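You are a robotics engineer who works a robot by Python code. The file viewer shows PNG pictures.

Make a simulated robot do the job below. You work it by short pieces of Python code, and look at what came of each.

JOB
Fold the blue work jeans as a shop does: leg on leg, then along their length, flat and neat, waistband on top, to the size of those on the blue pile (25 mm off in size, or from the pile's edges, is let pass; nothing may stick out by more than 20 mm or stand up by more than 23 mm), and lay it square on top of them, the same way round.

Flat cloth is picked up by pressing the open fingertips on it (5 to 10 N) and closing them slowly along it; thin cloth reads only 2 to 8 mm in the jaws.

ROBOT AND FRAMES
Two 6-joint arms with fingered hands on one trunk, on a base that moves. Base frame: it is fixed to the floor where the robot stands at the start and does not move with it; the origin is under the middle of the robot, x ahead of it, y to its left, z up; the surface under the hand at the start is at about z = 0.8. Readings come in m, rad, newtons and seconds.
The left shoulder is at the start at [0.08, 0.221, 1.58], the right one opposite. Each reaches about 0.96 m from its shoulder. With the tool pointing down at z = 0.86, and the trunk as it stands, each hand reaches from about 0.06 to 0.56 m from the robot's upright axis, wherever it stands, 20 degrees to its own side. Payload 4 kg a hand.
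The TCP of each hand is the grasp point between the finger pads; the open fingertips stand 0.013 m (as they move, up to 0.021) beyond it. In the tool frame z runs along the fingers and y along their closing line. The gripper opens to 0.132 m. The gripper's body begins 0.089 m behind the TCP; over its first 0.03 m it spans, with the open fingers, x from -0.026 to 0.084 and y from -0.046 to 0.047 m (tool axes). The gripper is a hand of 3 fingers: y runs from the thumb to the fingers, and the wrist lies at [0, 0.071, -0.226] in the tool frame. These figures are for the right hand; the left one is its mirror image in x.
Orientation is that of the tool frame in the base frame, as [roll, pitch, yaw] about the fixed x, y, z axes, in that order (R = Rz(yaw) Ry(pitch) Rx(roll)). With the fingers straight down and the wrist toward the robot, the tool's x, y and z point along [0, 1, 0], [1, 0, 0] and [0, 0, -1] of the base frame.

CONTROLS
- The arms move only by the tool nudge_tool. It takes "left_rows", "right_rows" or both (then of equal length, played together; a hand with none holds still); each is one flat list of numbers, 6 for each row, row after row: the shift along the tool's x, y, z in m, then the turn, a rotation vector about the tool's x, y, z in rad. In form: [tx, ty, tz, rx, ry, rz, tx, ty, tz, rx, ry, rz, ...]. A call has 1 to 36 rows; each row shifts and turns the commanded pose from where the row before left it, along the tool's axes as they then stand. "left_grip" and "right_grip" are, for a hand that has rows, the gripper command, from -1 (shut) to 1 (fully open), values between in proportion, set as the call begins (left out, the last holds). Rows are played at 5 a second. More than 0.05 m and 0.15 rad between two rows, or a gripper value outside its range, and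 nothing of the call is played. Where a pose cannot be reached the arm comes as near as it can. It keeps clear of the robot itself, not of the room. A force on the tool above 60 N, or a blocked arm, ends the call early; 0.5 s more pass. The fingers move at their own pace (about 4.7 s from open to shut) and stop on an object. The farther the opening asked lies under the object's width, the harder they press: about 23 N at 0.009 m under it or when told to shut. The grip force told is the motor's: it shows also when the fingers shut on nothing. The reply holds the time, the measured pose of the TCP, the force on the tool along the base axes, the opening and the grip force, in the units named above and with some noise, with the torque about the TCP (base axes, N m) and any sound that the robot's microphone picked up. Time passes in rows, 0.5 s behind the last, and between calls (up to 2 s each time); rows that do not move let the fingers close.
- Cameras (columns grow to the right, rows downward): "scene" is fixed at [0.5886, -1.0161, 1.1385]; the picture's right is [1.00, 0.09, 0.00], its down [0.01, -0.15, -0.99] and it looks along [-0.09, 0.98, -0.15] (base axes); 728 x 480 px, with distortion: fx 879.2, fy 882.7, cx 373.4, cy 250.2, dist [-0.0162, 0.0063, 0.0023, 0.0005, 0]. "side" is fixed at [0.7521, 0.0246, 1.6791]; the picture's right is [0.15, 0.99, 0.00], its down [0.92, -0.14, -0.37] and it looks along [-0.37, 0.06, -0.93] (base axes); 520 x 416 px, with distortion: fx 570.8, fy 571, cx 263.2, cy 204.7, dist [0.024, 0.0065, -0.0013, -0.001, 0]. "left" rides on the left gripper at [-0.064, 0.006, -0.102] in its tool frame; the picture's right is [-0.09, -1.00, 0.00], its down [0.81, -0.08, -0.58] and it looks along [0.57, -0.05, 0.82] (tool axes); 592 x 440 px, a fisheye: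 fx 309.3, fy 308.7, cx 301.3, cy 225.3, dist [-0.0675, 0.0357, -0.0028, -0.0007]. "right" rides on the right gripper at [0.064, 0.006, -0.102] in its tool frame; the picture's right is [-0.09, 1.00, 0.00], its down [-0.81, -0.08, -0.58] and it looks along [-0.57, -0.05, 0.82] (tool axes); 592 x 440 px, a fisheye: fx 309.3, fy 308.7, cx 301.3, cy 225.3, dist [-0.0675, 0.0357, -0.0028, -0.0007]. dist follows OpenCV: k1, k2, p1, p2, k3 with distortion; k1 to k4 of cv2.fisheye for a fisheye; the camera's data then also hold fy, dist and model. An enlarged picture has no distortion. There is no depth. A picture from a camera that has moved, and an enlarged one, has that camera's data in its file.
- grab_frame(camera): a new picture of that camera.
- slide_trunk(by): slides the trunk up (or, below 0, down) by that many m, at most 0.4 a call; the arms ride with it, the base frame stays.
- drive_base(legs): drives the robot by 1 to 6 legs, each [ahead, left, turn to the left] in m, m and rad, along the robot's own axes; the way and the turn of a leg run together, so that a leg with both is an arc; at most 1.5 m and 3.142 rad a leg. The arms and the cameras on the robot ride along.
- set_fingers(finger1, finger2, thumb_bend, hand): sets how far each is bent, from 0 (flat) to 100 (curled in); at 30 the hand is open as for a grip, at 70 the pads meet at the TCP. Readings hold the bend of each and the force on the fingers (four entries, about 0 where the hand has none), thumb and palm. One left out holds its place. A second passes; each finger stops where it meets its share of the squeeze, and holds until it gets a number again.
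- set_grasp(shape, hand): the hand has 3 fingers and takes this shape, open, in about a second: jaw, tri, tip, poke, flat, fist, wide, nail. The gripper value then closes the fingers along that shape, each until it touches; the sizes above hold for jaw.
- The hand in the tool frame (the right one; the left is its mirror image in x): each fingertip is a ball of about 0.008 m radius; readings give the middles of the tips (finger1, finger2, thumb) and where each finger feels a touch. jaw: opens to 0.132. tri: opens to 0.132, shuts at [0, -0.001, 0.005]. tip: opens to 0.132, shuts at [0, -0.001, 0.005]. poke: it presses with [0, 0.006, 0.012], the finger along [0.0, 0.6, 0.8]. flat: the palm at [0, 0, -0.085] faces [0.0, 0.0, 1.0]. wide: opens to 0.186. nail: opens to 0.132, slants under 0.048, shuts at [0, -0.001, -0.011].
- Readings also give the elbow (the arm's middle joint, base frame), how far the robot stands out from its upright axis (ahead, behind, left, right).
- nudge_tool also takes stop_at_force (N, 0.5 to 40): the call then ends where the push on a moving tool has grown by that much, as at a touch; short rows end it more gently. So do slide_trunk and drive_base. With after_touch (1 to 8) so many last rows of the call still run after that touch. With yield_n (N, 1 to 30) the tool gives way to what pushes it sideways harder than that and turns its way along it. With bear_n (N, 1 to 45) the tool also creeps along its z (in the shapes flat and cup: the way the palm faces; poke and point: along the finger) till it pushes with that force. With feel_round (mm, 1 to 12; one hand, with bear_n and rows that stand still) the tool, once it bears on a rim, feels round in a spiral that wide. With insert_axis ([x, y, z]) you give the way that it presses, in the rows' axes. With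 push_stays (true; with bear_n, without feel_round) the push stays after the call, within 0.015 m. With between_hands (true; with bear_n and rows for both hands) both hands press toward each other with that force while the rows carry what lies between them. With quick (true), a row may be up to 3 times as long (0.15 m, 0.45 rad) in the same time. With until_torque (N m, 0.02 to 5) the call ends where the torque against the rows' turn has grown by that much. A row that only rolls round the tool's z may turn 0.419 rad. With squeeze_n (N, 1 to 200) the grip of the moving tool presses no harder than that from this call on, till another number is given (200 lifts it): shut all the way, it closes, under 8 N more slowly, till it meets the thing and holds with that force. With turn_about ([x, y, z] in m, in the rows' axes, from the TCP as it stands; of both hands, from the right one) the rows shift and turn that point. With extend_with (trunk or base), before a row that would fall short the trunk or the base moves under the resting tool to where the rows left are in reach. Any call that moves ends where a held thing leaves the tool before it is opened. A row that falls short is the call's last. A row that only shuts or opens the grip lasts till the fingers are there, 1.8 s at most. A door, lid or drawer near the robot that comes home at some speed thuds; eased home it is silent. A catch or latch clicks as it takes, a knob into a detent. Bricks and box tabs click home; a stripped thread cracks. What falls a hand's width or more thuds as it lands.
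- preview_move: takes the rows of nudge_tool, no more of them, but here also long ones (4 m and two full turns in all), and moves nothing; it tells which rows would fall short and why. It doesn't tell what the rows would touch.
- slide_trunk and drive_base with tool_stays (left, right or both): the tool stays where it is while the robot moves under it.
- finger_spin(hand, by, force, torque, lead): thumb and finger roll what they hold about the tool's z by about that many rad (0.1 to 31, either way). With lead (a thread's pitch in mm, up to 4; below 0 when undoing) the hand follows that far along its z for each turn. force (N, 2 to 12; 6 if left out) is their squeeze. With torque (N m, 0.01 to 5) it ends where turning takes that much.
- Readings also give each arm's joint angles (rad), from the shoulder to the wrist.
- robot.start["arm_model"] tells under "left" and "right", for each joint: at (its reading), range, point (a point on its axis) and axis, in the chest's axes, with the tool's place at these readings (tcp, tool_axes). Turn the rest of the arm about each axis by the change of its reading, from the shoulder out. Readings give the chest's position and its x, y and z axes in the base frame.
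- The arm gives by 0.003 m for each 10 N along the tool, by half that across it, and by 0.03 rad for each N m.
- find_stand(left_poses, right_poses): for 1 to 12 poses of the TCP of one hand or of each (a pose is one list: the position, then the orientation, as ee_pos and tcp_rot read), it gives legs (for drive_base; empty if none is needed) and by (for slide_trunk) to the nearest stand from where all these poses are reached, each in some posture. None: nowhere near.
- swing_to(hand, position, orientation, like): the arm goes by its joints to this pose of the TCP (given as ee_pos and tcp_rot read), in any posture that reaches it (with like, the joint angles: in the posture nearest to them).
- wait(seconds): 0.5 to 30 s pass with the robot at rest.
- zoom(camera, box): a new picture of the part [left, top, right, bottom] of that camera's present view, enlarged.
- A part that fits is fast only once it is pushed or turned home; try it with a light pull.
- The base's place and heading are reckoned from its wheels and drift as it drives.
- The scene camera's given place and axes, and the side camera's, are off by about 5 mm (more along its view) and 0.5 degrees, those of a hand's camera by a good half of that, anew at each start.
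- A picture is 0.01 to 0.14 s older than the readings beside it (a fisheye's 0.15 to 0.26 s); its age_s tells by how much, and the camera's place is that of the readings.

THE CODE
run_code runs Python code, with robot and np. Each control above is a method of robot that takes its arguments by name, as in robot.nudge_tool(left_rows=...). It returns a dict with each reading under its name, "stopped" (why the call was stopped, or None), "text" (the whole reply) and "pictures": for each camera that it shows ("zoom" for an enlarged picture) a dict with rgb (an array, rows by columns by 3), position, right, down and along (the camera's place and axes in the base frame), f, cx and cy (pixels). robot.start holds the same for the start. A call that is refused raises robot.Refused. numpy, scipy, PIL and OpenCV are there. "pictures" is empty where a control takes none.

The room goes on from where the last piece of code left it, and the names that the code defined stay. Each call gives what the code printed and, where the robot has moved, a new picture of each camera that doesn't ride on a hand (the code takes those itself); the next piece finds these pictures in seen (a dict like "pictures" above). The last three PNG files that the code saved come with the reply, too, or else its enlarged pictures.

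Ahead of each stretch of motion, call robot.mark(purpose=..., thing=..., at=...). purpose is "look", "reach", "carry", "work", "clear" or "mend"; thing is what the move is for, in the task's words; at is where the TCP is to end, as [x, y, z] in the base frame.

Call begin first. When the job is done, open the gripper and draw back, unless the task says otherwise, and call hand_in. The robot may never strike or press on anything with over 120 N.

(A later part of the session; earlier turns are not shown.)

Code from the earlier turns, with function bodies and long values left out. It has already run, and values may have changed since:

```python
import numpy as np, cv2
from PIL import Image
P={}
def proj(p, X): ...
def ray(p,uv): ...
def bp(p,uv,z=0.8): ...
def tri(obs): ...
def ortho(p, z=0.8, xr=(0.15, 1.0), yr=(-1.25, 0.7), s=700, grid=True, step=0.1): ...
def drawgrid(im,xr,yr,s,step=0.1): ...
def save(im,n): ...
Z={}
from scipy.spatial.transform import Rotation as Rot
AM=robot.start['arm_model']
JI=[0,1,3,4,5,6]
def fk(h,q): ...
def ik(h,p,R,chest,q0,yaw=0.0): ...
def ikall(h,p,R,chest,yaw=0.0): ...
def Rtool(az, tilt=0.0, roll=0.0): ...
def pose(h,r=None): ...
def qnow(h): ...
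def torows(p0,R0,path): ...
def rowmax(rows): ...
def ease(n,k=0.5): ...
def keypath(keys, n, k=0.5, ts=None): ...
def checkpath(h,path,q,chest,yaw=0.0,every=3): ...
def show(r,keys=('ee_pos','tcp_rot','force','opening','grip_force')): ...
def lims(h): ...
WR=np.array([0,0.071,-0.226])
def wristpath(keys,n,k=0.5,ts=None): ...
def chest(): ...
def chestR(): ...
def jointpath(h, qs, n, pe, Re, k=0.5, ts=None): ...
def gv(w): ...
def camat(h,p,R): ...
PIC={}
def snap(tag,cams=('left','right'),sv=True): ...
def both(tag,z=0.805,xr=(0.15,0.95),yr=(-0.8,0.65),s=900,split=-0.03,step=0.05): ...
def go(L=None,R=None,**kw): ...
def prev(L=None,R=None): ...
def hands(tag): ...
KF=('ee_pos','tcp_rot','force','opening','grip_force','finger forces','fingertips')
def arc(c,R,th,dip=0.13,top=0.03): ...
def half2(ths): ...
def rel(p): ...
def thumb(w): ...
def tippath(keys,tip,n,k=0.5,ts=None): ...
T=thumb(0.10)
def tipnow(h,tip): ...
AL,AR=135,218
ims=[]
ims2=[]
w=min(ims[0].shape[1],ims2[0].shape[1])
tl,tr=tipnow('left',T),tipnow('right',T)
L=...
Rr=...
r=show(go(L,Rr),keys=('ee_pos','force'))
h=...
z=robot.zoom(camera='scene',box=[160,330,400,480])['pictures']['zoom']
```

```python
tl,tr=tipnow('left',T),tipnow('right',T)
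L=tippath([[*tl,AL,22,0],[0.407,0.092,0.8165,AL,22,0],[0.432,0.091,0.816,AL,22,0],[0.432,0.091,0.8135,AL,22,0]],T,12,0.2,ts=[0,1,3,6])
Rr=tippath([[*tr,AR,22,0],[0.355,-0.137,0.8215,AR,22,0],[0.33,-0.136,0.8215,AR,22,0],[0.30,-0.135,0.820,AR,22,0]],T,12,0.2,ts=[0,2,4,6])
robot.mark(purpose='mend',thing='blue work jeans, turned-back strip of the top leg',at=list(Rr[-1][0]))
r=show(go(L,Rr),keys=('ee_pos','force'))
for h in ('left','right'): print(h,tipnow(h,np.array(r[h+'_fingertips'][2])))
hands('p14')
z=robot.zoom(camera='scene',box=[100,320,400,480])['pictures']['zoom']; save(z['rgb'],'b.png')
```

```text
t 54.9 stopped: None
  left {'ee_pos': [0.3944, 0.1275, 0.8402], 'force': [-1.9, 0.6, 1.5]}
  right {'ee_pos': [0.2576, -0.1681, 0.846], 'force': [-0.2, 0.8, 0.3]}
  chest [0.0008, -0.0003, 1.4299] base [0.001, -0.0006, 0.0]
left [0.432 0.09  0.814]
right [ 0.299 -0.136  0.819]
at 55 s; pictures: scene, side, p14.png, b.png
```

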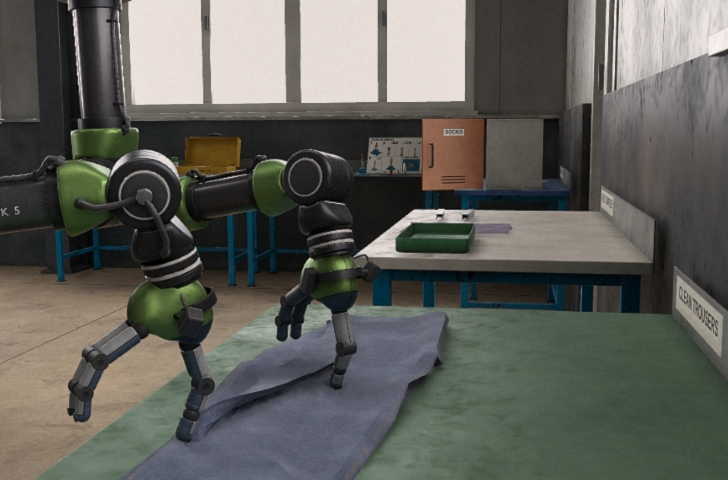

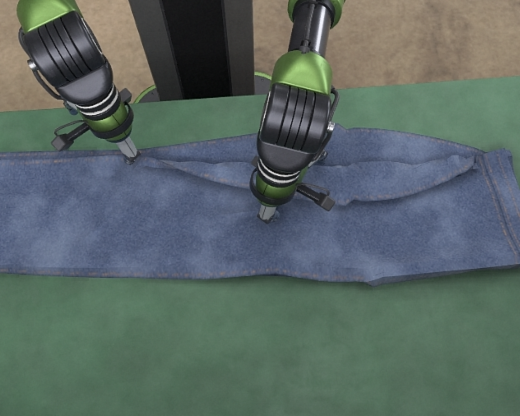

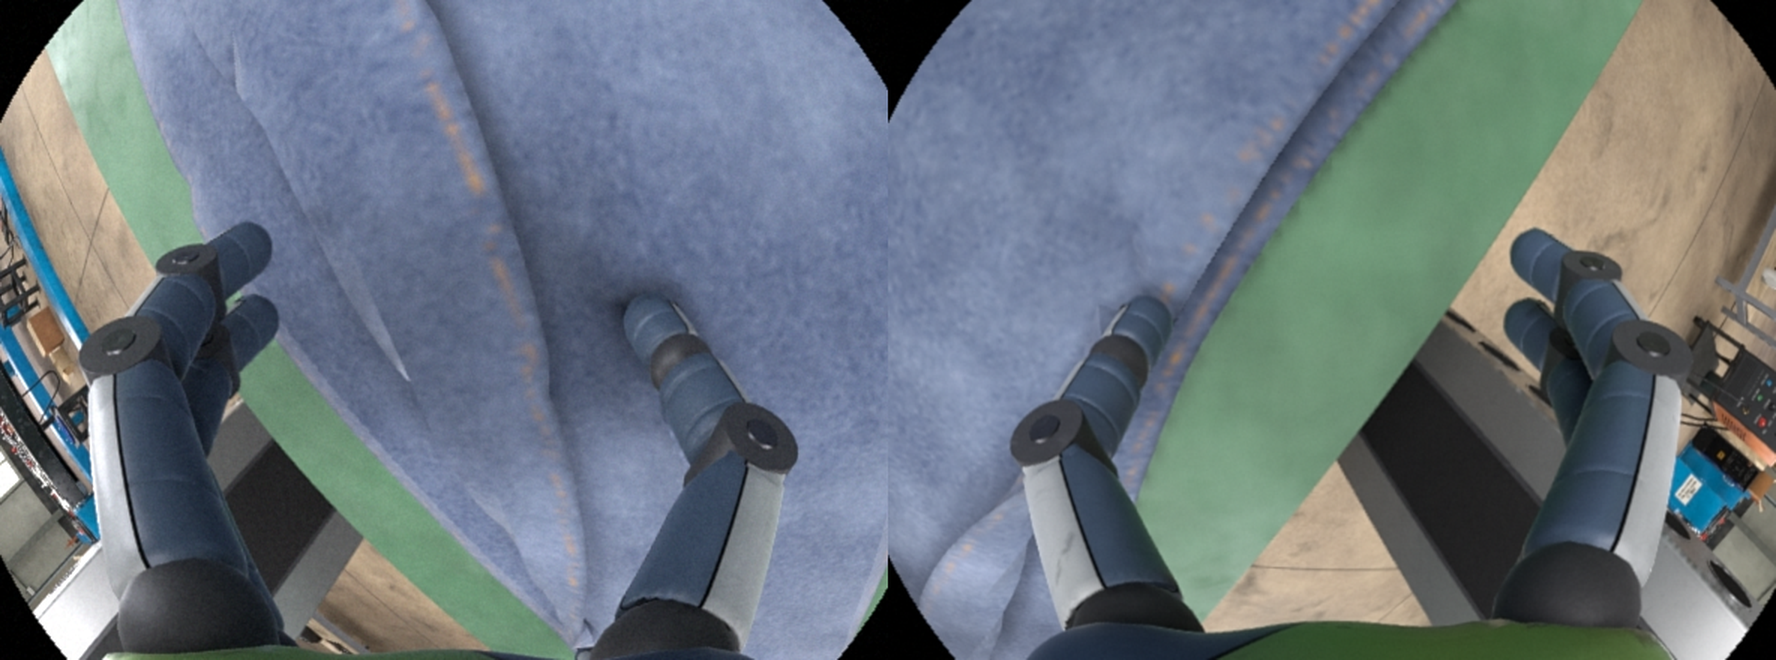

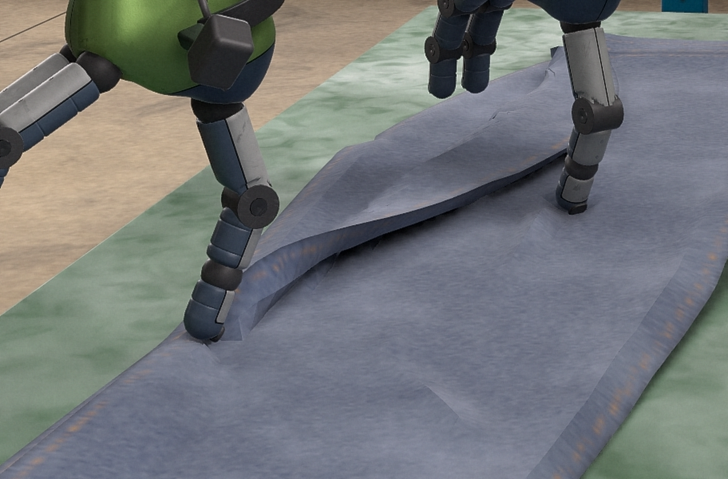

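```python
def curve3(pa,A,pb,B,zr=(0.79,0.90)):
    # points A in picture pa, polyline B in picture pb -> 3D points
    B=np.array(B,float); t=np.linspace(0,len(B)-1,400); Bd=np.stack([np.interp(t,np.arange(len(B)),B[:,i]) for i in (0,1)],1)
    out=[]
    for a in A:
        zs=np.arange(*zr,0.0005); X=np.array([bp(pa,a,z)[0] for z in zs]); U=proj(pb,X)
        D=np.linalg.norm(U[:,None]-Bd[None],axis=2).min(1); i=D.argmin(); out.append(np.r_[X[i],D[i]])
    return np.array(out)
A=np.array([(425,0),(470,100),(505,190),(535,280),(549,380),(575,490),(586,580)])/1.5
B=[(250,270),(310,240),(370,222),(430,208),(490,186),(535,167),(568,152),(600,135)]
print(curve3(PIC['p14','left'],A,z,B))
print('thumb check',proj(z,tipnow('left',T)),proj(z,tipnow('right',T)),proj(PIC['p14','left'],tipnow('left',T))*1.5)
```

```text
[[ 0.429  0.213  0.795  0.284]
 [ 0.419  0.175  0.797  0.253]
 [ 0.41   0.145  0.799  0.354]
 [ 0.402  0.115  0.802  0.382]
 [ 0.385  0.08   0.802  0.318]
 [ 0.368  0.028  0.808  0.122]
 [ 0.347 -0.031  0.817  0.492]]
thumb check [568.811 166.389] [200.766 289.126] [651.34  323.365]
at 55 s; pictures: none, as the robot has not moved
```

```python
def fixcam(p):
    p=dict(p); Rm=Rot.from_rotvec(np.array(P['scene']['right'])*0.0148-np.array(P['scene']['down'])*0.0018).as_matrix()
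    for k in ('right','down','along'): p[k]=Rm@p[k]
    return p
print(proj(fixcam(z),tipnow('left',T)),proj(fixcam(z),tipnow('right',T)))
tl=tipnow('left',T)
L=tippath([[*tl,AL,22,0],[0.430,0.09,0.824,AL,22,0],[0.405,0.092,0.824,AL,22,0],[0.355,0.098,0.828,AL,22,0],[0.305,0.104,0.823,AL,22,0]],T,20,0.2,ts=[0,1,2.2,4.6,7])
robot.mark(purpose='mend',thing='blue work jeans, turned-back strip of the top leg',at=list(L[-1][0]))
if prev(L):
    r=show(go(L[:12]),keys=('ee_pos','force'))
    hands('p15')
    z=robot.zoom(camera='scene',box=[160,300,460,480])['pictures']['zoom']; save(z['rgb'],'b.png')
```

```text
[572.456 198.538] [203.41  321.758]
L (20, np.float64(0.0096), np.float64(0.003))
every row is in reach
t 57.7 stopped: None
  left {'ee_pos': [0.3244, 0.1348, 0.8536], 'force': [-1.1, 0.2, -0.9]}
  right {'ee_pos': [0.2577, -0.168, 0.8462], 'force': [0.0, 0.5, 0.6]}
  chest [0.0006, -0.0001, 1.4299] base [0.001, -0.0006, 0.0]
at 58 s; pictures: scene, side, p15.png, b.png
```

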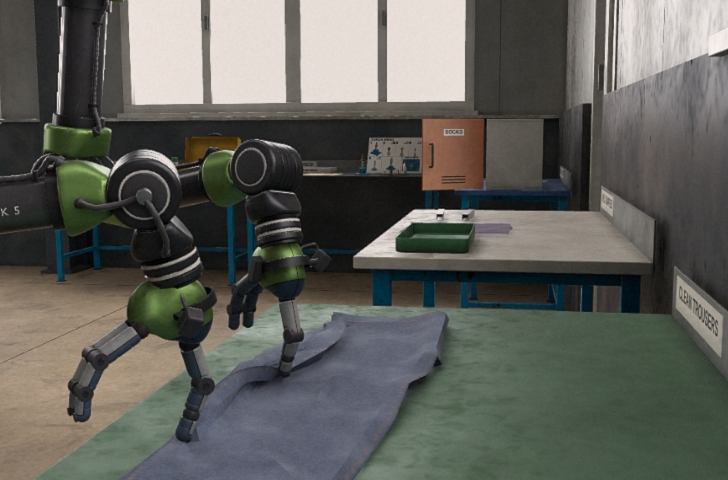

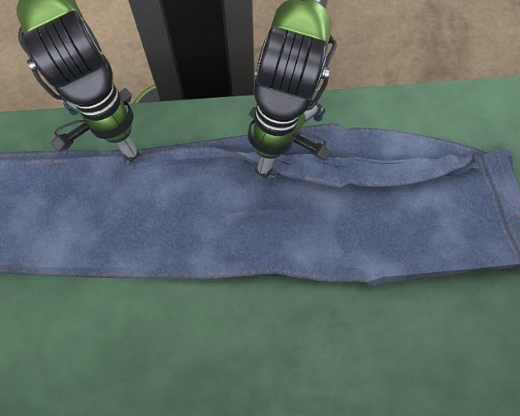

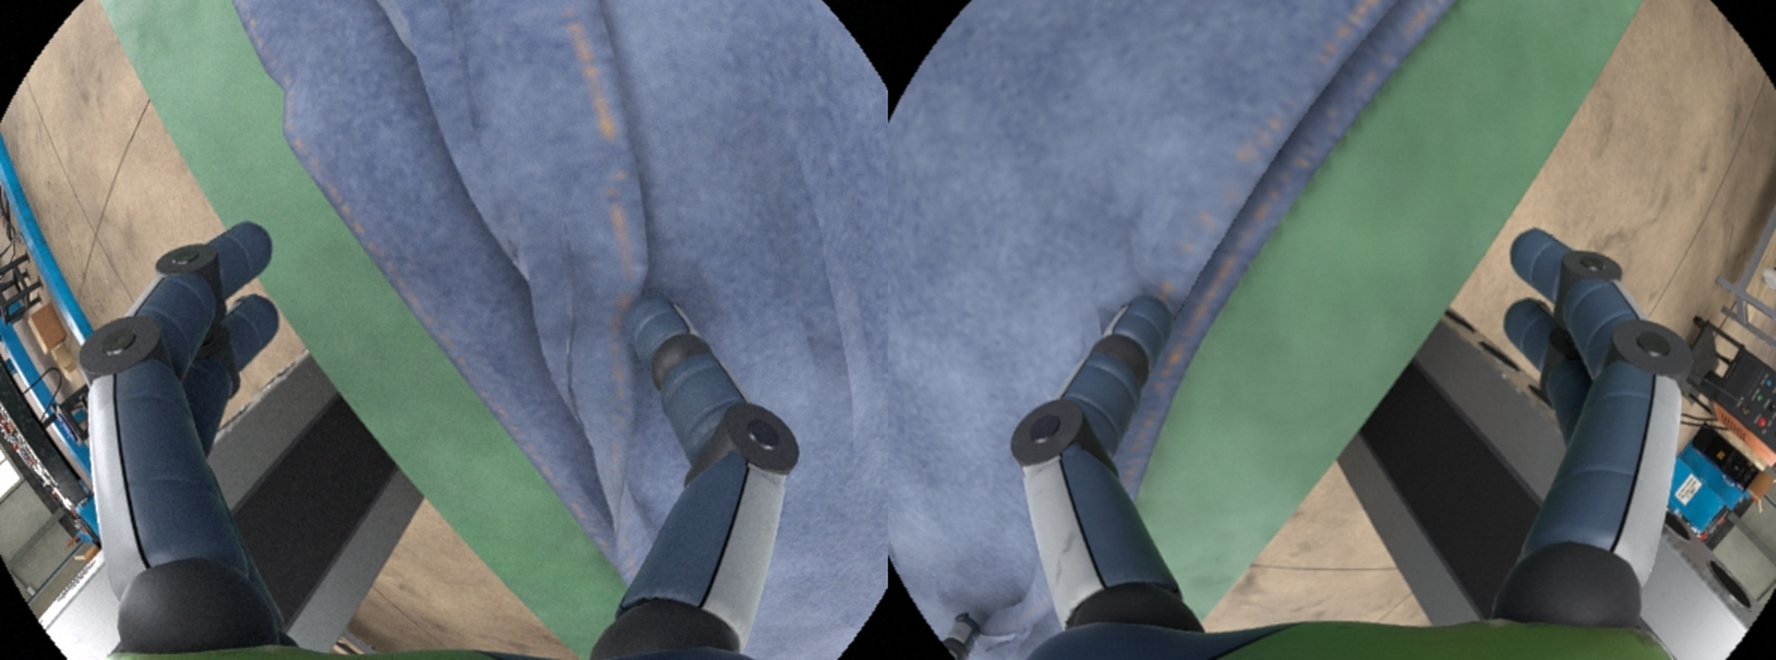

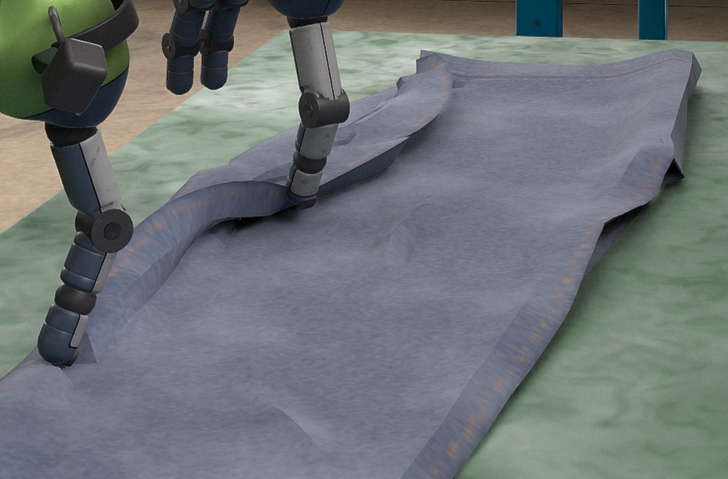

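```python
tl=tipnow('left',T)
L=tippath([[*tl,AL,22,0],[0.33,0.104,0.8265,AL,22,0],[0.295,0.112,0.821,AL,22,0]],T,10,0.2)
robot.mark(purpose='mend',thing='blue work jeans, turned-back strip of the top leg',at=list(L[-1][0]))
r=show(go(L),keys=('ee_pos','force'))
hands('p16')
z=robot.zoom(camera='scene',box=[160,300,460,480])['pictures']['zoom']; save(z['rgb'],'b.png')
```

```text
t 60.3 stopped: None
  left {'ee_pos': [0.2572, 0.1498, 0.8474], 'force': [0.1, -0.4, -0.9]}
  right {'ee_pos': [0.2577, -0.168, 0.8462], 'force': [-0.4, 0.8, 0.4]}
  chest [0.0006, 0.0, 1.4299] base [0.001, -0.0006, 0.0]
at 60 s; pictures: scene, side, p16.png, b.png
```

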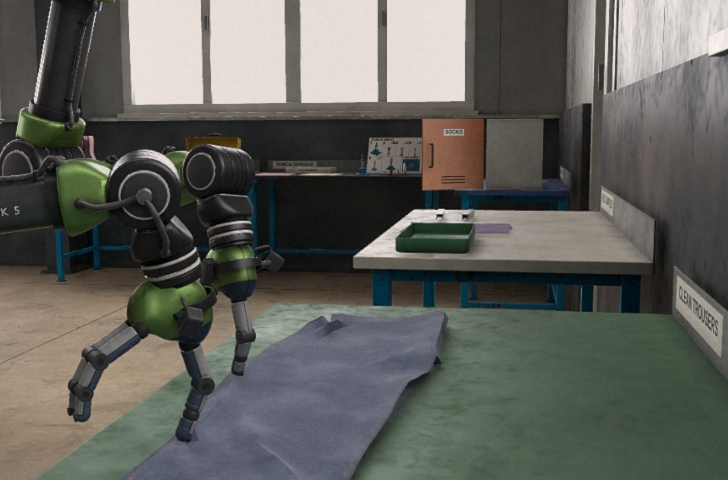

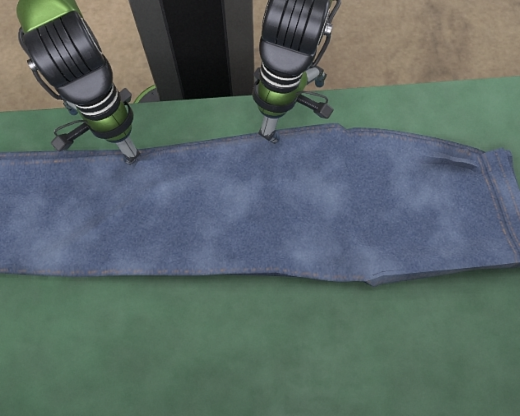

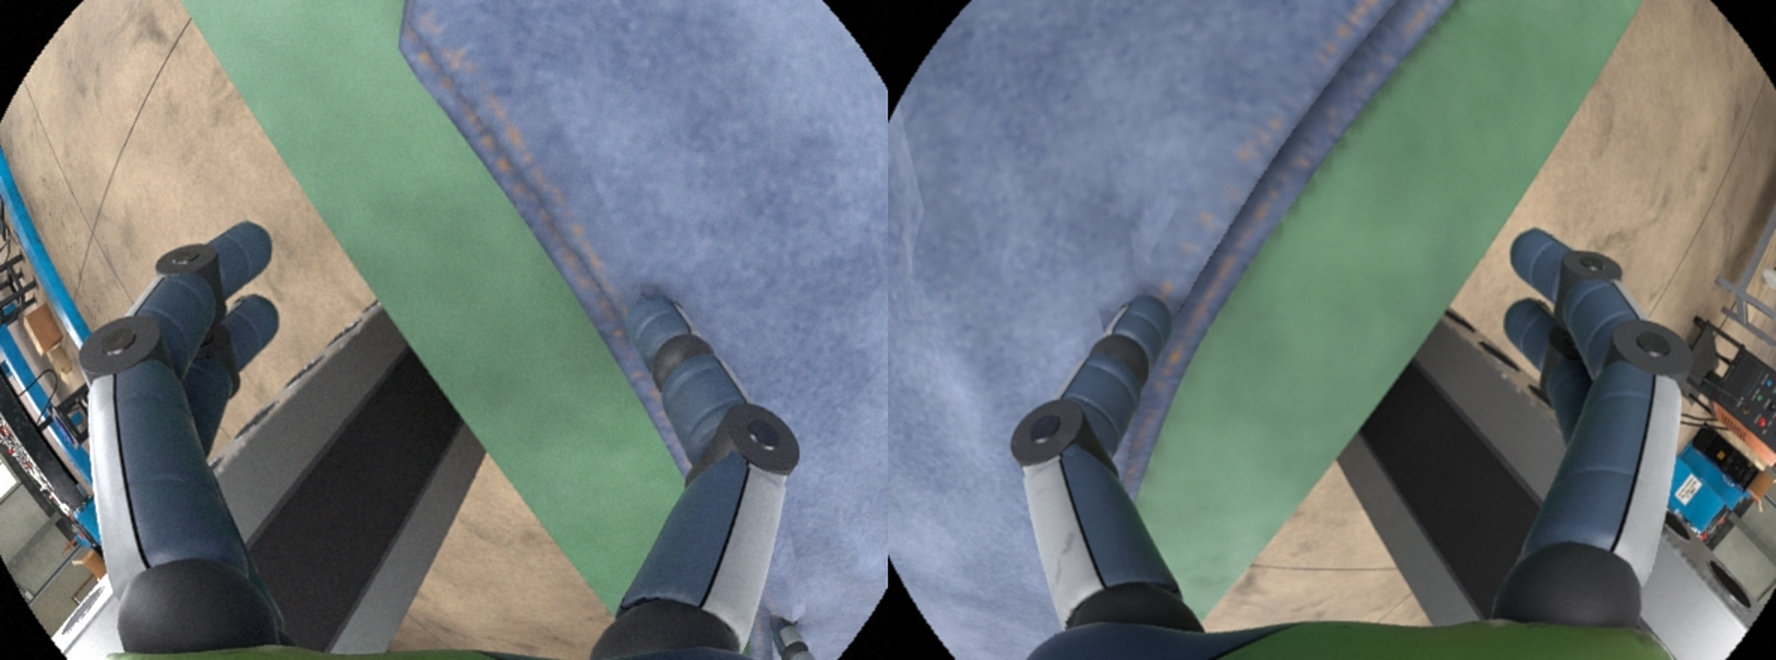

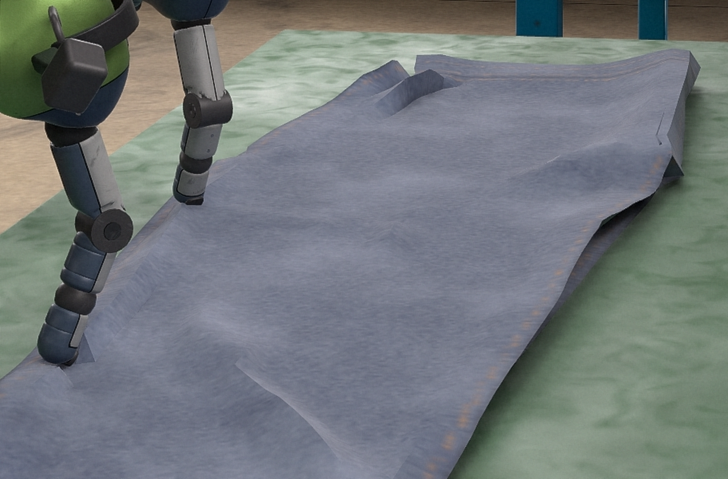

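```python
def crop(key,box,s=5):
    im=PIC[key]['rgb'] if key in PIC else key['rgb']
    c=Image.fromarray(im).crop(box); return np.array(c.resize((c.width*s,c.height*s),Image.LANCZOS))
def mark_grid(im,box,s,step=10):
    im=np.ascontiguousarray(im)
    for x in range(-(-box[0]//step)*step,box[2],step): cv2.line(im,(int((x-box[0]+.5)*s),0),(int((x-box[0]+.5)*s),6),(255,255,0),1); cv2.putText(im,str(x),(int((x-box[0])*s),18),0,0.35,(255,255,0),1)
    for y in range(-(-box[1]//step)*step,box[3],step): cv2.line(im,(0,int((y-box[1]+.5)*s)),(6,int((y-box[1]+.5)*s)),(255,255,0),1); cv2.putText(im,str(y),(8,int((y-box[1]+.5)*s)+4),0,0.35,(255,255,0),1)
    return im
Z1,Z2=Z['pile'],Z['pile2']
pts={'top far-left':((471,193),(344,95)),'low far-left':((477,159),(332,58)),'top notch':((153,256),(110,411)),'low notch':((164,215),(92,372)),
     'top near-left':((56,294),(56,494)),'low near-left':((66,253),(35,455)),'top near-left b':((58,299),(72,504))}
for k,(a,b) in pts.items(): print(k,tri([(Z1,a),(Z2,b)]))
for zt in (0.845,0.855,0.865):
    print(zt,'near-right',bp(Z2,(260,503),zt),'waist right end',bp(Z1,(497,314),zt),'knee right',bp(Z1,(466,345),zt-0.008))
ims=[]
for key in [('p6','right'),('p7','right'),('p8','right'),('p2','right')]:
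    box=(60,0,180,70) if key[0]!='p2' else (200,0,320,70)
    ims.append(mark_grid(crop(key,box),box,5))
save(np.vstack([np.hstack(ims[:2]),np.hstack(ims[2:])]),'a.png')
save(np.hstack([ortho(Z1,0.852,(0.38,0.9),(-1.05,-0.58),1300,step=0.05),ortho(Z2,0.852,(0.38,0.9),(-1.05,-0.58),1300,step=0.05)]),'b.png')
snap('p16',cams=('side',),sv=False)
save(ortho(PIC['p16','side'],0.812,(0.2,0.65),(-0.4,0.55),1400,step=0.05),'c.png')
```

```text
top far-left (array([ 0.789, -0.639,  0.839]), [0.000323210275349067, 0.0003232102753492134])
low far-left (array([ 0.802, -0.648,  0.805]), [0.0011810925032643838, 0.001181092503264555])
top notch (array([ 0.528, -0.705,  0.842]), [0.00039054042393819616, 0.00039054042393790186])
low notch (array([ 0.536, -0.697,  0.812]), [0.0010354854978147853, 0.0010354854978149594])
top near-left (array([ 0.449, -0.715,  0.861]), [0.004093118399806062, 0.004093118399805891])
low near-left (array([ 0.456, -0.7  ,  0.834]), [0.004963588591011156, 0.004963588591011196])
top near-left b (array([ 0.437, -0.751,  0.852]), [0.00046601743628802133, 0.000466017436287869])
0.845 near-right [[ 0.479 -1.002  0.845]] waist right end [[ 0.827 -0.832  0.845]] knee right [[ 0.808 -0.917  0.837]]
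0.855 near-right [[ 0.488 -0.977  0.855]] waist right end [[ 0.822 -0.808  0.855]] knee right [[ 0.804 -0.891  0.847]]
0.865 near-right [[ 0.497 -0.951  0.865]] waist right end [[ 0.817 -0.784  0.865]] knee right [[ 0.799 -0.865  0.857]]
at 60 s; pictures: a.png, b.png, c.png
```

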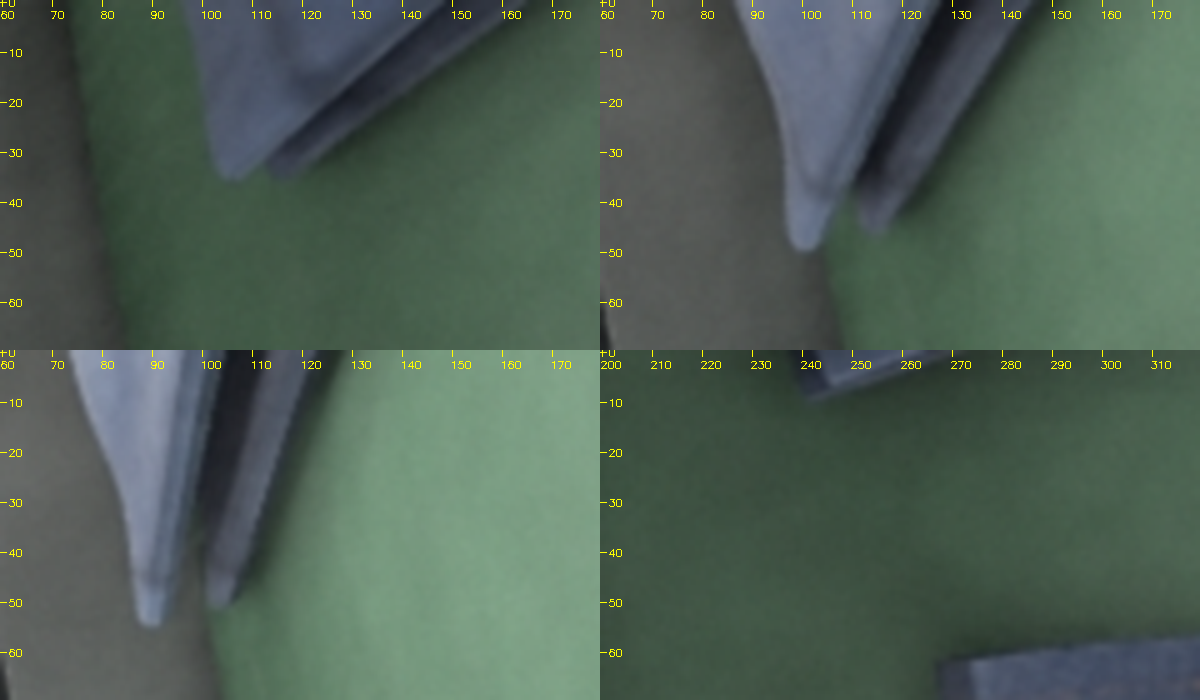

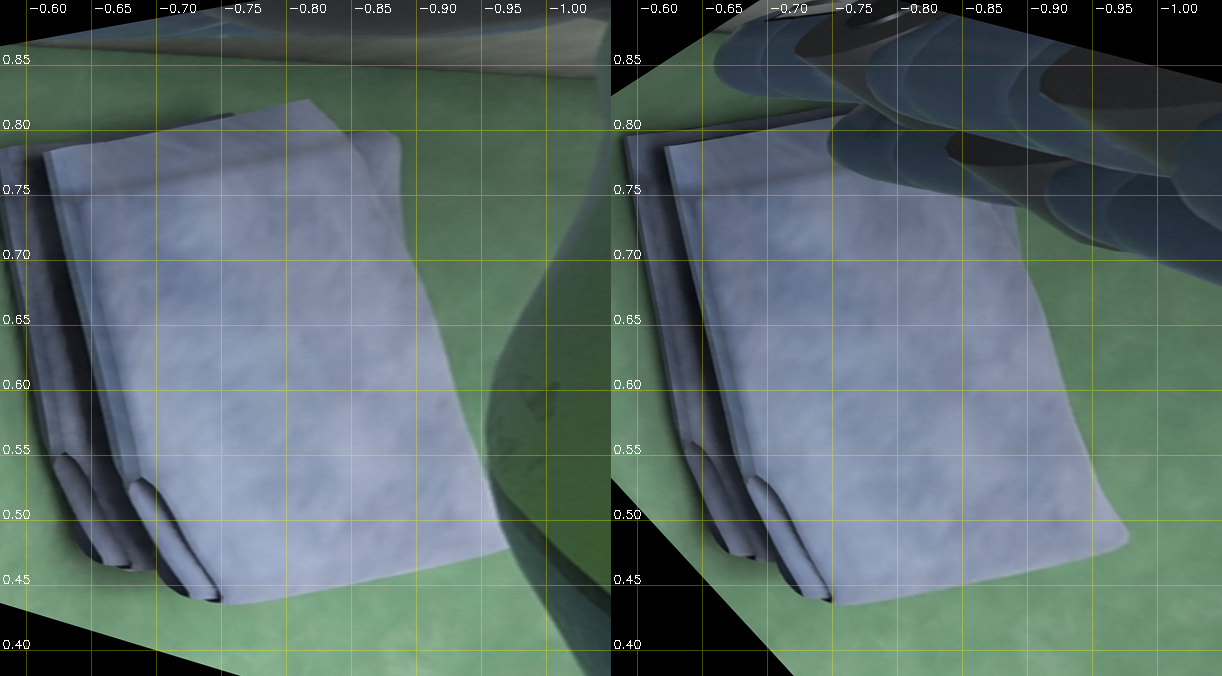

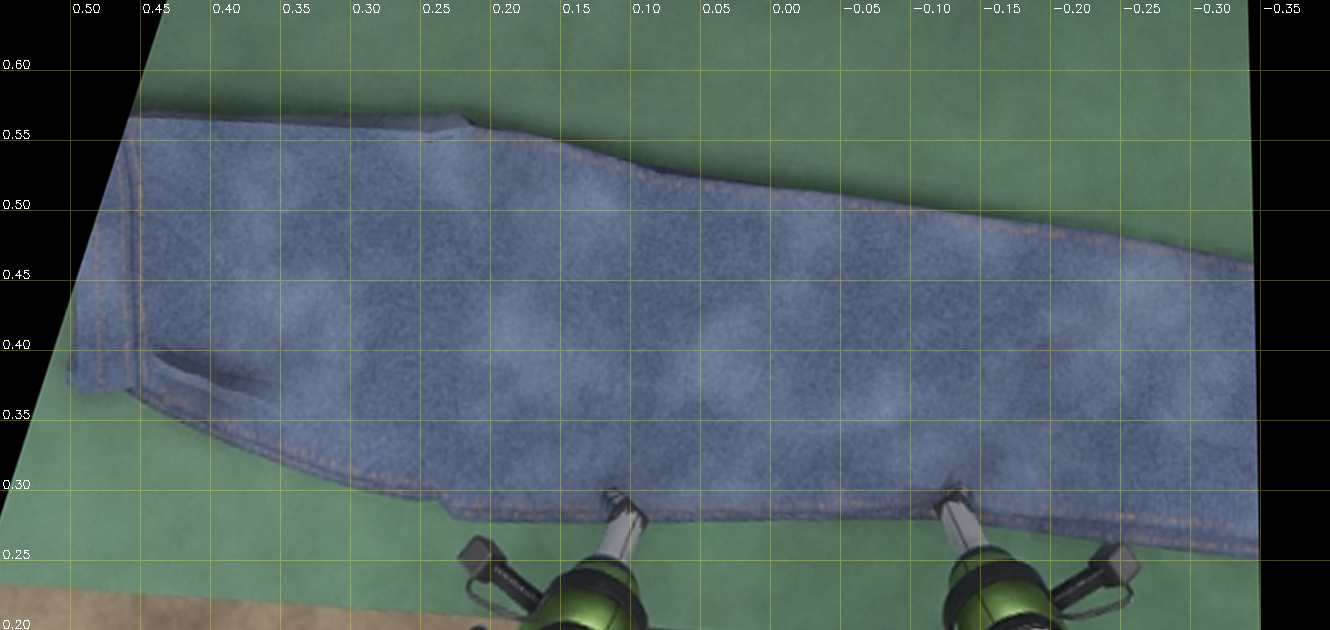

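```python
def pano(p,az0,az1,el0,el1,s=8):
    az=np.radians(az1-np.arange(int((az1-az0)*s))/s); el=np.radians(el1-np.arange(int((el1-el0)*s))/s)
    A,E=np.meshgrid(az,el); D=np.stack([np.cos(E)*np.cos(A),np.cos(E)*np.sin(A),np.sin(E)],-1)
    U=proj(p,p['position']+D).astype(np.float32); im=cv2.remap(np.ascontiguousarray(p['rgb']),U[...,0],U[...,1],cv2.INTER_CUBIC)
    im=np.ascontiguousarray((255*(im/255.)**0.6).astype(np.uint8))
    for a in range(int(az0),int(az1),10): c=int((az1-a)*s); cv2.line(im,(c,0),(c,im.shape[0]),(255,255,0),1); cv2.putText(im,str(a),(c+2,12),0,0.4,(255,255,0),1)
    return im
a=pano(PIC['p16','left'],170,250,-85,-5); b=pano(PIC['p16','right'],110,190,-85,-5)
print(PIC['p16','left']['position'],PIC['p16','right']['position'])
save(np.hstack([a,b]),'a.png')
save(ortho(PIC['p1','right'],0.8015,(0.0,1.0),(-1.6,-0.3),800),'b.png')
```

```text
[0.325 0.172 0.944] [ 0.323 -0.199  0.943]
at 60 s; pictures: a.png, b.png
```

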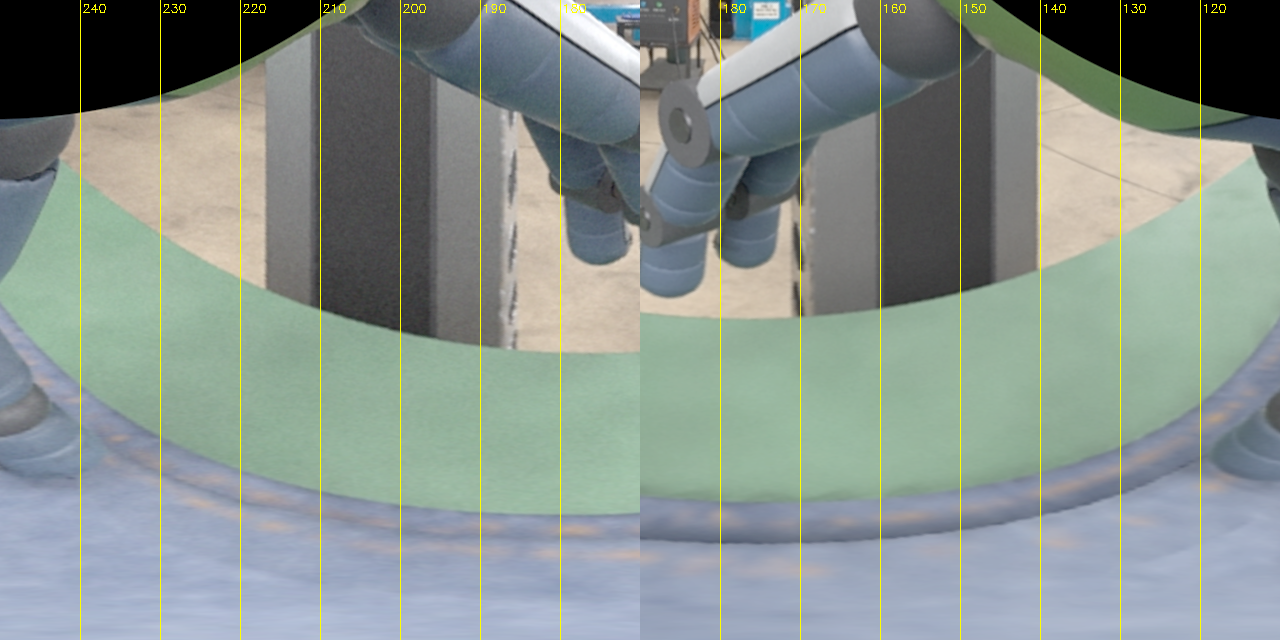

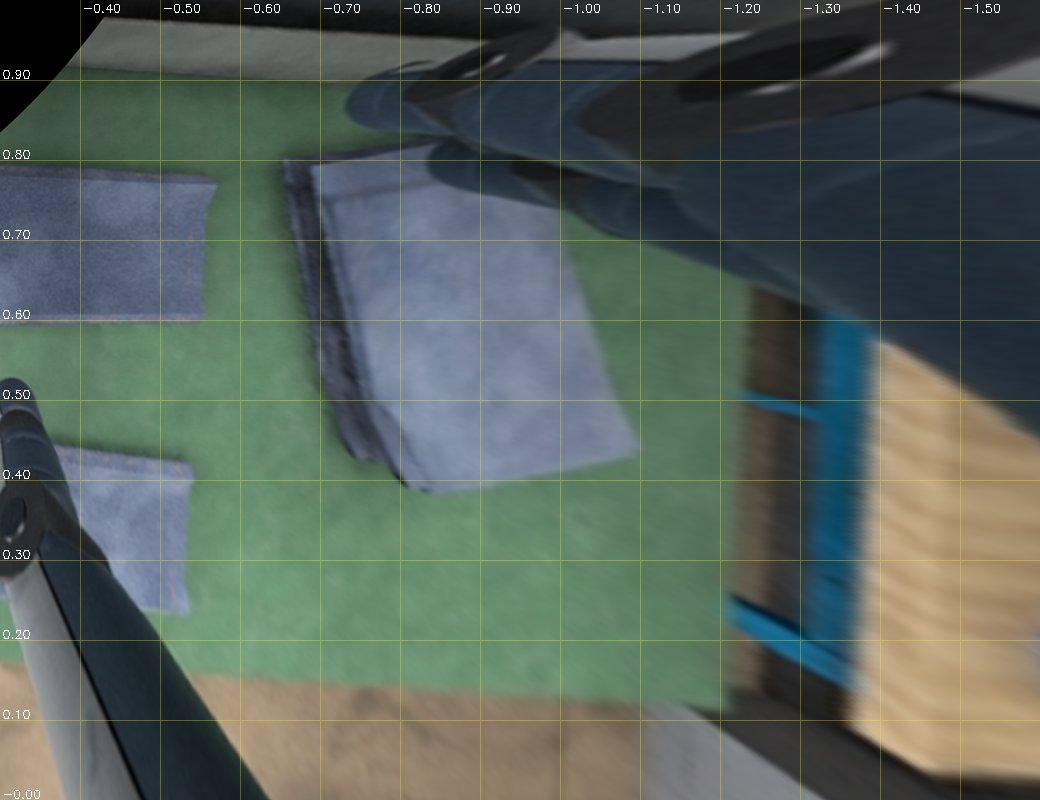

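```python
import itertools, time
# fast FK/IK
class Arm:
    def __init__(s,h):
        m=AM[h]; s.h=h
        s.a=[np.array(m['axis'][j])/np.linalg.norm(m['axis'][j]) for j in JI]; s.p=[np.array(m['point'][j]) for j in JI]; s.at=np.array([m['at'][j] for j in JI])
        s.K=[np.array([[0,-a[2],a[1]],[a[2],0,-a[0]],[-a[1],a[0],0]]) for a in s.a]; s.K2=[k@k for k in s.K]
        s.t=np.array(m['tcp']); s.R=Rot.from_matrix(np.array(m['tool_axes']).T).as_matrix(); s.lo,s.hi=lims(h)
    def fk(s,q):
        R=np.eye(3);t=np.zeros(3);P_=[];A=[]
        for k in range(6):
            P_.append(R@s.p[k]+t);A.append(R@s.a[k]); d=q[k]-s.at[k]
            Rj=np.eye(3)+np.sin(d)*s.K[k]+(1-np.cos(d))*s.K2[k]; t=R@(s.p[k]-Rj@s.p[k])+t; R=R@Rj
        return R@s.t+t,R@s.R,np.array(P_),np.array(A)
    def ik(s,p,R,q,it=30):
        q=np.array(q,float)
        for i in range(it):
            pp,RR,P_,A=s.fk(q); E=R@RR.T; w=0.5*np.array([E[2,1]-E[1,2],E[0,2]-E[2,0],E[1,0]-E[0,1]])
            c=(np.trace(E)-1)/2; nw=np.linalg.norm(w)
            if nw>1e-9: w=w/nw*np.arctan2(nw,c)
            e=np.r_[p-pp,0.3*w]
            if np.linalg.norm(e)<2e-4: break
            J=np.vstack([np.cross(A,pp-P_).T,0.3*A.T]); dq=J.T@np.linalg.solve(J@J.T+1e-4*np.eye(6),e)
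            m=np.abs(dq).max(); q=np.clip(q+dq*min(1,0.4/m),s.lo,s.hi)
        return q,np.linalg.norm(e),P_,pp,RR
ARM={h:Arm(h) for h in ('left','right')}
def spheres(h,P_,p,R):
    sx=1 if h=='right' else -1; out=[]
    def seg(a,b,r,n): out.extend([np.r_[a+(b-a)*t,r] for t in np.linspace(0,1,n)])
    seg(P_[1],P_[2],0.06,6); seg(P_[3],P_[4],0.05,6); seg(P_[4],P_[5],0.05,2)
    seg(P_[5],p+R@np.array([0,0,-0.115]),0.04,3)
    out.append(np.r_[p+R@np.array([sx*0.066,0.006,-0.105]),0.022])
    for y in (-0.05,0.05): seg(p+R@np.array([0,y,-0.06]),p+R@np.array([0,y*0.6,0]),0.022,2)
    return np.array(out)
def evalstand(paths,stand,seed=None,verbose=False):
    xb,yb,psi,cz=stand; Rb=Rot.from_euler('z',np.radians(psi)).as_matrix(); c=np.array([xb,yb,cz])
    q=dict(seed or {'left':[0,0.2,1.5,0.6,-1.3,1.8],'right':[0,0.2,1.5,-0.6,-1.3,-1.8]}); err=0;mar=9;clr=9;Q=[]
    for i in range(len(paths['left'])):
        sp={}
        for h in ('left','right'):
            p,R=paths[h][i]; q[h],e,P_,pp,RR=ARM[h].ik(Rb.T@(p-c),Rb.T@R,q[h]); err=max(err,e)
            mar=min(mar,np.minimum(q[h]-ARM[h].lo,ARM[h].hi-q[h]).min()); sp[h]=spheres(h,P_,pp,RR)
        if err>0.003 and not verbose: return None
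        D=np.linalg.norm(sp['left'][:,None,:3]-sp['right'][None,:,:3],axis=2)-sp['left'][:,None,3]-sp['right'][None,:,3]
        al=np.vstack([sp['left'][1:],sp['right'][1:]])
        col=(np.hypot(np.maximum(al[:,0]+0.062,0),np.maximum(np.abs(al[:,1])-0.12,0))-al[:,3]).min()
        clr=min(clr,D.min(),col); Q.append({h:q[h].copy() for h in q})
        if verbose: print(i,q['left'],q['right'],'clr %.3f col %.3f err %.3f'%(D.min(),col,err))
    return mar,clr,Q
AZ=86.5
SPL=12
def pair(c,sep,tilt=0,az=AZ,spl=SPL,dz=(0,0)):
    # c: mid point between the TCPs; left hand lies along -tool x
    R0=Rtool(az); d=-R0[:,0]
    return (np.array(c)+d*sep/2,Rtool(az+dz[0],tilt,spl)),(np.array(c)-d*sep/2,Rtool(az+dz[1],tilt,-spl))
a,b=pair([0.34,-0.48,0.82],0.12); print(a[0]+a[1]@WR,b[0]+b[1]@WR)
def mk(keys,sep,**kw):
    ps=[pair(k[:3],sep,k[3],**kw) for k in keys]; return {'left':[p[0] for p in ps],'right':[p[1] for p in ps]}
F2=mk([(0.34,-0.50,0.82,3),(0.348,-0.37,0.98,-5),(0.356,-0.215,1.07,-15),(0.364,-0.08,0.98,-15),(0.372,0.05,0.84,-5),(0.377,0.16,0.85,20)],0.12)
F3=mk([(0.473,0.47,0.82,0),(0.465,0.32,1.0,8),(0.453,0.14,1.12,15),(0.443,-0.03,1.0,15),(0.433,-0.175,0.85,5),(0.43,-0.28,0.86,-20)],0.135)
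t0=time.time(); res={}
for nm,F,ys in (('F2',F2,np.arange(-0.2,0.45,0.1)),('F3',F3,np.arange(0.1,0.7,0.1))):
    out=[]
    for st in itertools.product((-0.1,0.0,0.06),ys,(-15,-30,-45,-60),(1.43,1.51,1.585)):
        r_=evalstand(F,st)
        if r_: out.append((min(r_[0]/3,r_[1]+0.02),r_[0],r_[1],*st))
    out.sort(reverse=True); res[nm]=out; print(nm,len(out),time.time()-t0); print(np.array(out[:12]))
```

```text
[ 0.451 -0.416  1.041] [ 0.238 -0.403  1.041]
F2 1 3.2155256271362305
[[ -0.044   0.044  -0.064   0.      0.    -60.      1.51 ]]
F3 0 5.728894472122192
[]
at 60 s; pictures: none, as the robot has not moved
```

```python
for st in [(0,0.0,-45,1.51),(0,0.1,-60,1.51),(0,0.0,-30,1.51)]:
    print(st); evalstand(F2,st,seed={'left':[0,0.5,1.2,0.6,-1.3,1.8],'right':[0,0.5,1.2,-0.6,-1.3,-1.8]},verbose=True)
```

```text
(0, 0.0, -45, 1.51)
0 [-0.377  0.941  0.22   0.978 -0.509  1.964] [-0.201  0.107  1.283 -0.568 -0.964 -1.785] clr 0.130 col 0.120 err 0.186
1 [-0.213  0.228  1.565  0.612 -1.258  2.548] [-0.603 -0.056  1.908 -0.748 -1.532 -1.721] clr 0.075 col 0.111 err 0.186
2 [ 0.134 -0.074  2.142  0.872 -1.557  2.444] [-1.122  0.063  1.992 -1.096 -1.994 -1.647] clr 0.047 col 0.107 err 0.186
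3 [ 0.552 -0.276  2.058  0.991 -1.707  1.983] [-1.403  0.191  1.563 -0.991 -2.007 -1.208] clr -0.039 col 0.045 err 0.186
4 [ 0.896 -0.253  1.685  0.744 -1.753  1.486] [-1.546  0.461  0.807 -0.649 -1.756 -0.641] clr -0.074 col 0.056 err 0.186
5 [ 0.937 -0.266  1.779  0.313 -1.749  1.484] [-1.563  0.447  0.917 -0.355 -1.53  -0.581] clr -0.077 col 0.052 err 0.186
(0, 0.1, -60, 1.51)
0 [-0.171  1.022  0.22   1.049 -0.444  1.928] [-0.305  0.56   0.602 -0.614 -0.691 -1.785] clr 0.148 col 0.140 err 0.265
1 [-0.032  0.301  1.462  0.577 -1.189  2.6  ] [-0.588  0.184  1.624 -0.651 -1.325 -1.898] clr 0.076 col 0.118 err 0.265
2 [ 0.262 -0.039  2.106  0.803 -1.469  2.521] [-1.028  0.137  1.9   -0.974 -1.713 -1.797] clr 0.061 col 0.109 err 0.265
3 [ 0.644 -0.29   2.069  0.961 -1.568  2.073] [-1.342  0.154  1.61  -1.001 -1.814 -1.4  ] clr -0.016 col 0.039 err 0.265
4 [ 1.001 -0.306  1.728  0.779 -1.638  1.592] [-1.529  0.32   1.027 -0.755 -1.64  -0.898] clr -0.062 col 0.042 err 0.265
5 [ 1.045 -0.326  1.826  0.344 -1.687  1.627] [-1.551  0.308  1.129 -0.386 -1.499 -0.86 ] clr -0.074 col 0.039 err 0.265
(0, 0.0, -30, 1.51)
0 [-0.624  1.084  0.22   1.106 -0.468  1.812] [ 0.105 -0.056  1.469 -0.542 -0.961 -1.846] clr 0.171 col 0.113 err 0.321
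1 [-0.473  0.398  1.319  0.63  -1.197  2.5  ] [-0.372 -0.217  2.063 -0.758 -1.547 -1.696] clr 0.074 col 0.092 err 0.321
2 [-0.179  0.075  1.975  0.848 -1.511  2.46 ] [-0.974 -0.053  2.124 -1.136 -2.007 -1.614] clr 0.051 col 0.110 err 0.321
3 [ 0.162 -0.148  1.945  0.972 -1.611  2.066] [-1.266  0.105  1.678 -0.989 -2.007 -1.157] clr -0.020 col 0.094 err 0.321
4 [ 0.458 -0.168  1.609  0.785 -1.639  1.62 ] [-1.395  0.361  0.964 -0.607 -1.865 -0.588] clr -0.066 col 0.085 err 0.321
5 [ 0.495 -0.186  1.708  0.351 -1.7    1.66 ] [-1.411  0.359  1.054 -0.335 -1.613 -0.497] clr -0.078 col 0.078 err 0.321
at 60 s; pictures: none, as the robot has not moved
```

```python
def chk(h,path,q,cz=None,every=2,stand=None):
    if stand is None:
        c=chest().copy(); Rb=chestR()
        if cz: c[2]=cz
    else: c=np.array([stand[0],stand[1],stand[3]]); Rb=Rot.from_euler('z',np.radians(stand[2])).as_matrix()
    A=ARM[h]; w=0;m=9;st=0
    for i,(p,R) in enumerate(path):
        qn,e,P_,_,_=A.ik(Rb.T@(p-c),Rb.T@R,q,it=60); st=max(st,np.abs(qn-q).max()) if i else 0; q=qn; w=max(w,e); m=min(m,np.minimum(q-A.lo,A.hi-q).min())
        if every and (i%every==0 or i==len(path)-1): print(' ',h[0],i,p,q,'err %.3f'%e,'elb',c+Rb@P_[2],'wr',c+Rb@P_[4])
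    print(h,'err %.4f margin %.2f step %.2f'%(w,m,st)); return q
for cz in (1.5,1.56):
    keys=[(0.34,-0.50,0.82,AZ,3,0),(0.348,-0.37,0.98,AZ,-5,-8),(0.356,-0.215,1.07,AZ+10,-15,-15),(0.364,-0.08,0.98,AZ+10,-20,-10),(0.372,0.05,0.84,AZ,-10,0),(0.377,0.17,0.85,AZ,20,0)]
    chk('right',keypath(keys,10,0,ts=range(6)),[0.5,0,1.5,-0.6,-1.3,-1.8],cz,every=1)
print(Rtool(AZ,0,-15)@WR)
```

```text
r 0 [ 0.344 -0.438  0.91 ] [ 0.506 -0.236  1.935 -0.622 -1.34  -1.958] err 0.000 elb [ 0.031 -0.197  1.127] wr [ 0.332 -0.363  1.134]
  r 1 [ 0.348 -0.37   0.98 ] [ 0.227 -0.329  2.192 -0.748 -1.562 -1.805] err 0.000 elb [-0.007 -0.202  1.133] wr [ 0.322 -0.278  1.196]
  r 2 [ 0.352 -0.293  1.039] [-0.159 -0.367  2.362 -0.923 -1.773 -1.684] err 0.000 elb [-0.022 -0.237  1.136] wr [ 0.301 -0.185  1.244]
  r 3 [ 0.356 -0.215  1.07 ] [-0.535 -0.304  2.373 -1.109 -1.979 -1.617] err 0.000 elb [ 0.01  -0.26   1.131] wr [ 0.284 -0.098  1.262]
  r 4 [ 0.36  -0.146  1.039] [-0.76  -0.181  2.157 -1.182 -2.007 -1.487] err 0.049 elb [ 0.054 -0.242  1.125] wr [ 0.292 -0.015  1.226]
  r 5 [ 0.364 -0.08   0.98 ] [-0.884 -0.04   1.843 -1.102 -2.007 -1.292] err 0.080 elb [ 0.09  -0.203  1.124] wr [0.307 0.061 1.167]
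  r 6 [ 0.368 -0.014  0.896] [-0.902  0.155  1.402 -0.807 -2.007 -0.959] err 0.078 elb [ 0.135 -0.146  1.136] wr [0.347 0.122 1.094]
  r 7 [0.372 0.05  0.84 ] [-0.898  0.337  1.019 -0.522 -2.007 -0.693] err 0.023 elb [ 0.175 -0.096  1.159] wr [0.379 0.159 1.05 ]
  r 8 [0.375 0.111 0.841] [-0.918  0.359  1.043 -0.378 -1.955 -0.636] err 0.000 elb [ 0.177 -0.088  1.163] wr [0.379 0.174 1.069]
  r 9 [0.377 0.17  0.85 ] [-0.902  0.302  1.179 -0.198 -1.77  -0.619] err 0.000 elb [ 0.167 -0.105  1.154] wr [0.376 0.159 1.086]
right err 0.0797 margin 0.00 step 0.44
  r 0 [ 0.344 -0.438  0.91 ] [ 0.506 -0.225  1.751 -0.654 -1.2   -1.85 ] err 0.000 elb [ 0.035 -0.199  1.186] wr [ 0.332 -0.363  1.134]
  r 1 [ 0.348 -0.37   0.98 ] [ 0.228 -0.345  2.029 -0.757 -1.431 -1.682] err 0.000 elb [-0.013 -0.201  1.194] wr [ 0.322 -0.278  1.196]
  r 2 [ 0.352 -0.293  1.039] [-0.159 -0.407  2.21  -0.901 -1.655 -1.531] err 0.000 elb [-0.037 -0.239  1.201] wr [ 0.301 -0.185  1.244]
  r 3 [ 0.356 -0.215  1.07 ] [-0.535 -0.357  2.23  -1.043 -1.886 -1.433] err 0.000 elb [-0.006 -0.27   1.195] wr [ 0.284 -0.098  1.262]
  r 4 [ 0.36  -0.146  1.039] [-0.756 -0.216  2.009 -1.084 -2.007 -1.296] err 0.019 elb [ 0.044 -0.251  1.186] wr [ 0.293 -0.016  1.225]
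  r 5 [ 0.364 -0.08   0.98 ] [-0.877 -0.048  1.672 -0.996 -2.007 -1.108] err 0.044 elb [ 0.088 -0.206  1.184] wr [0.308 0.058 1.165]
  r 6 [ 0.368 -0.014  0.896] [-0.896  0.193  1.165 -0.722 -2.007 -0.8  ] err 0.023 elb [ 0.144 -0.136  1.2  ] wr [0.348 0.119 1.091]
  r 7 [0.372 0.05  0.84 ] [-0.898  0.458  0.631 -0.471 -1.833 -0.557] err 0.000 elb [ 0.2   -0.065  1.241] wr [0.379 0.159 1.05 ]
  r 8 [0.375 0.111 0.841] [-0.918  0.46   0.693 -0.354 -1.723 -0.544] err 0.000 elb [ 0.197 -0.062  1.242] wr [0.379 0.174 1.069]
  r 9 [0.377 0.17  0.85 ] [-0.903  0.367  0.899 -0.194 -1.559 -0.577] err 0.000 elb [ 0.181 -0.088  1.224] wr [0.376 0.159 1.086]
right err 0.0442 margin 0.00 step 0.53
[-0.054  0.074  0.218]
at 60 s; pictures: none, as the robot has not moved
```

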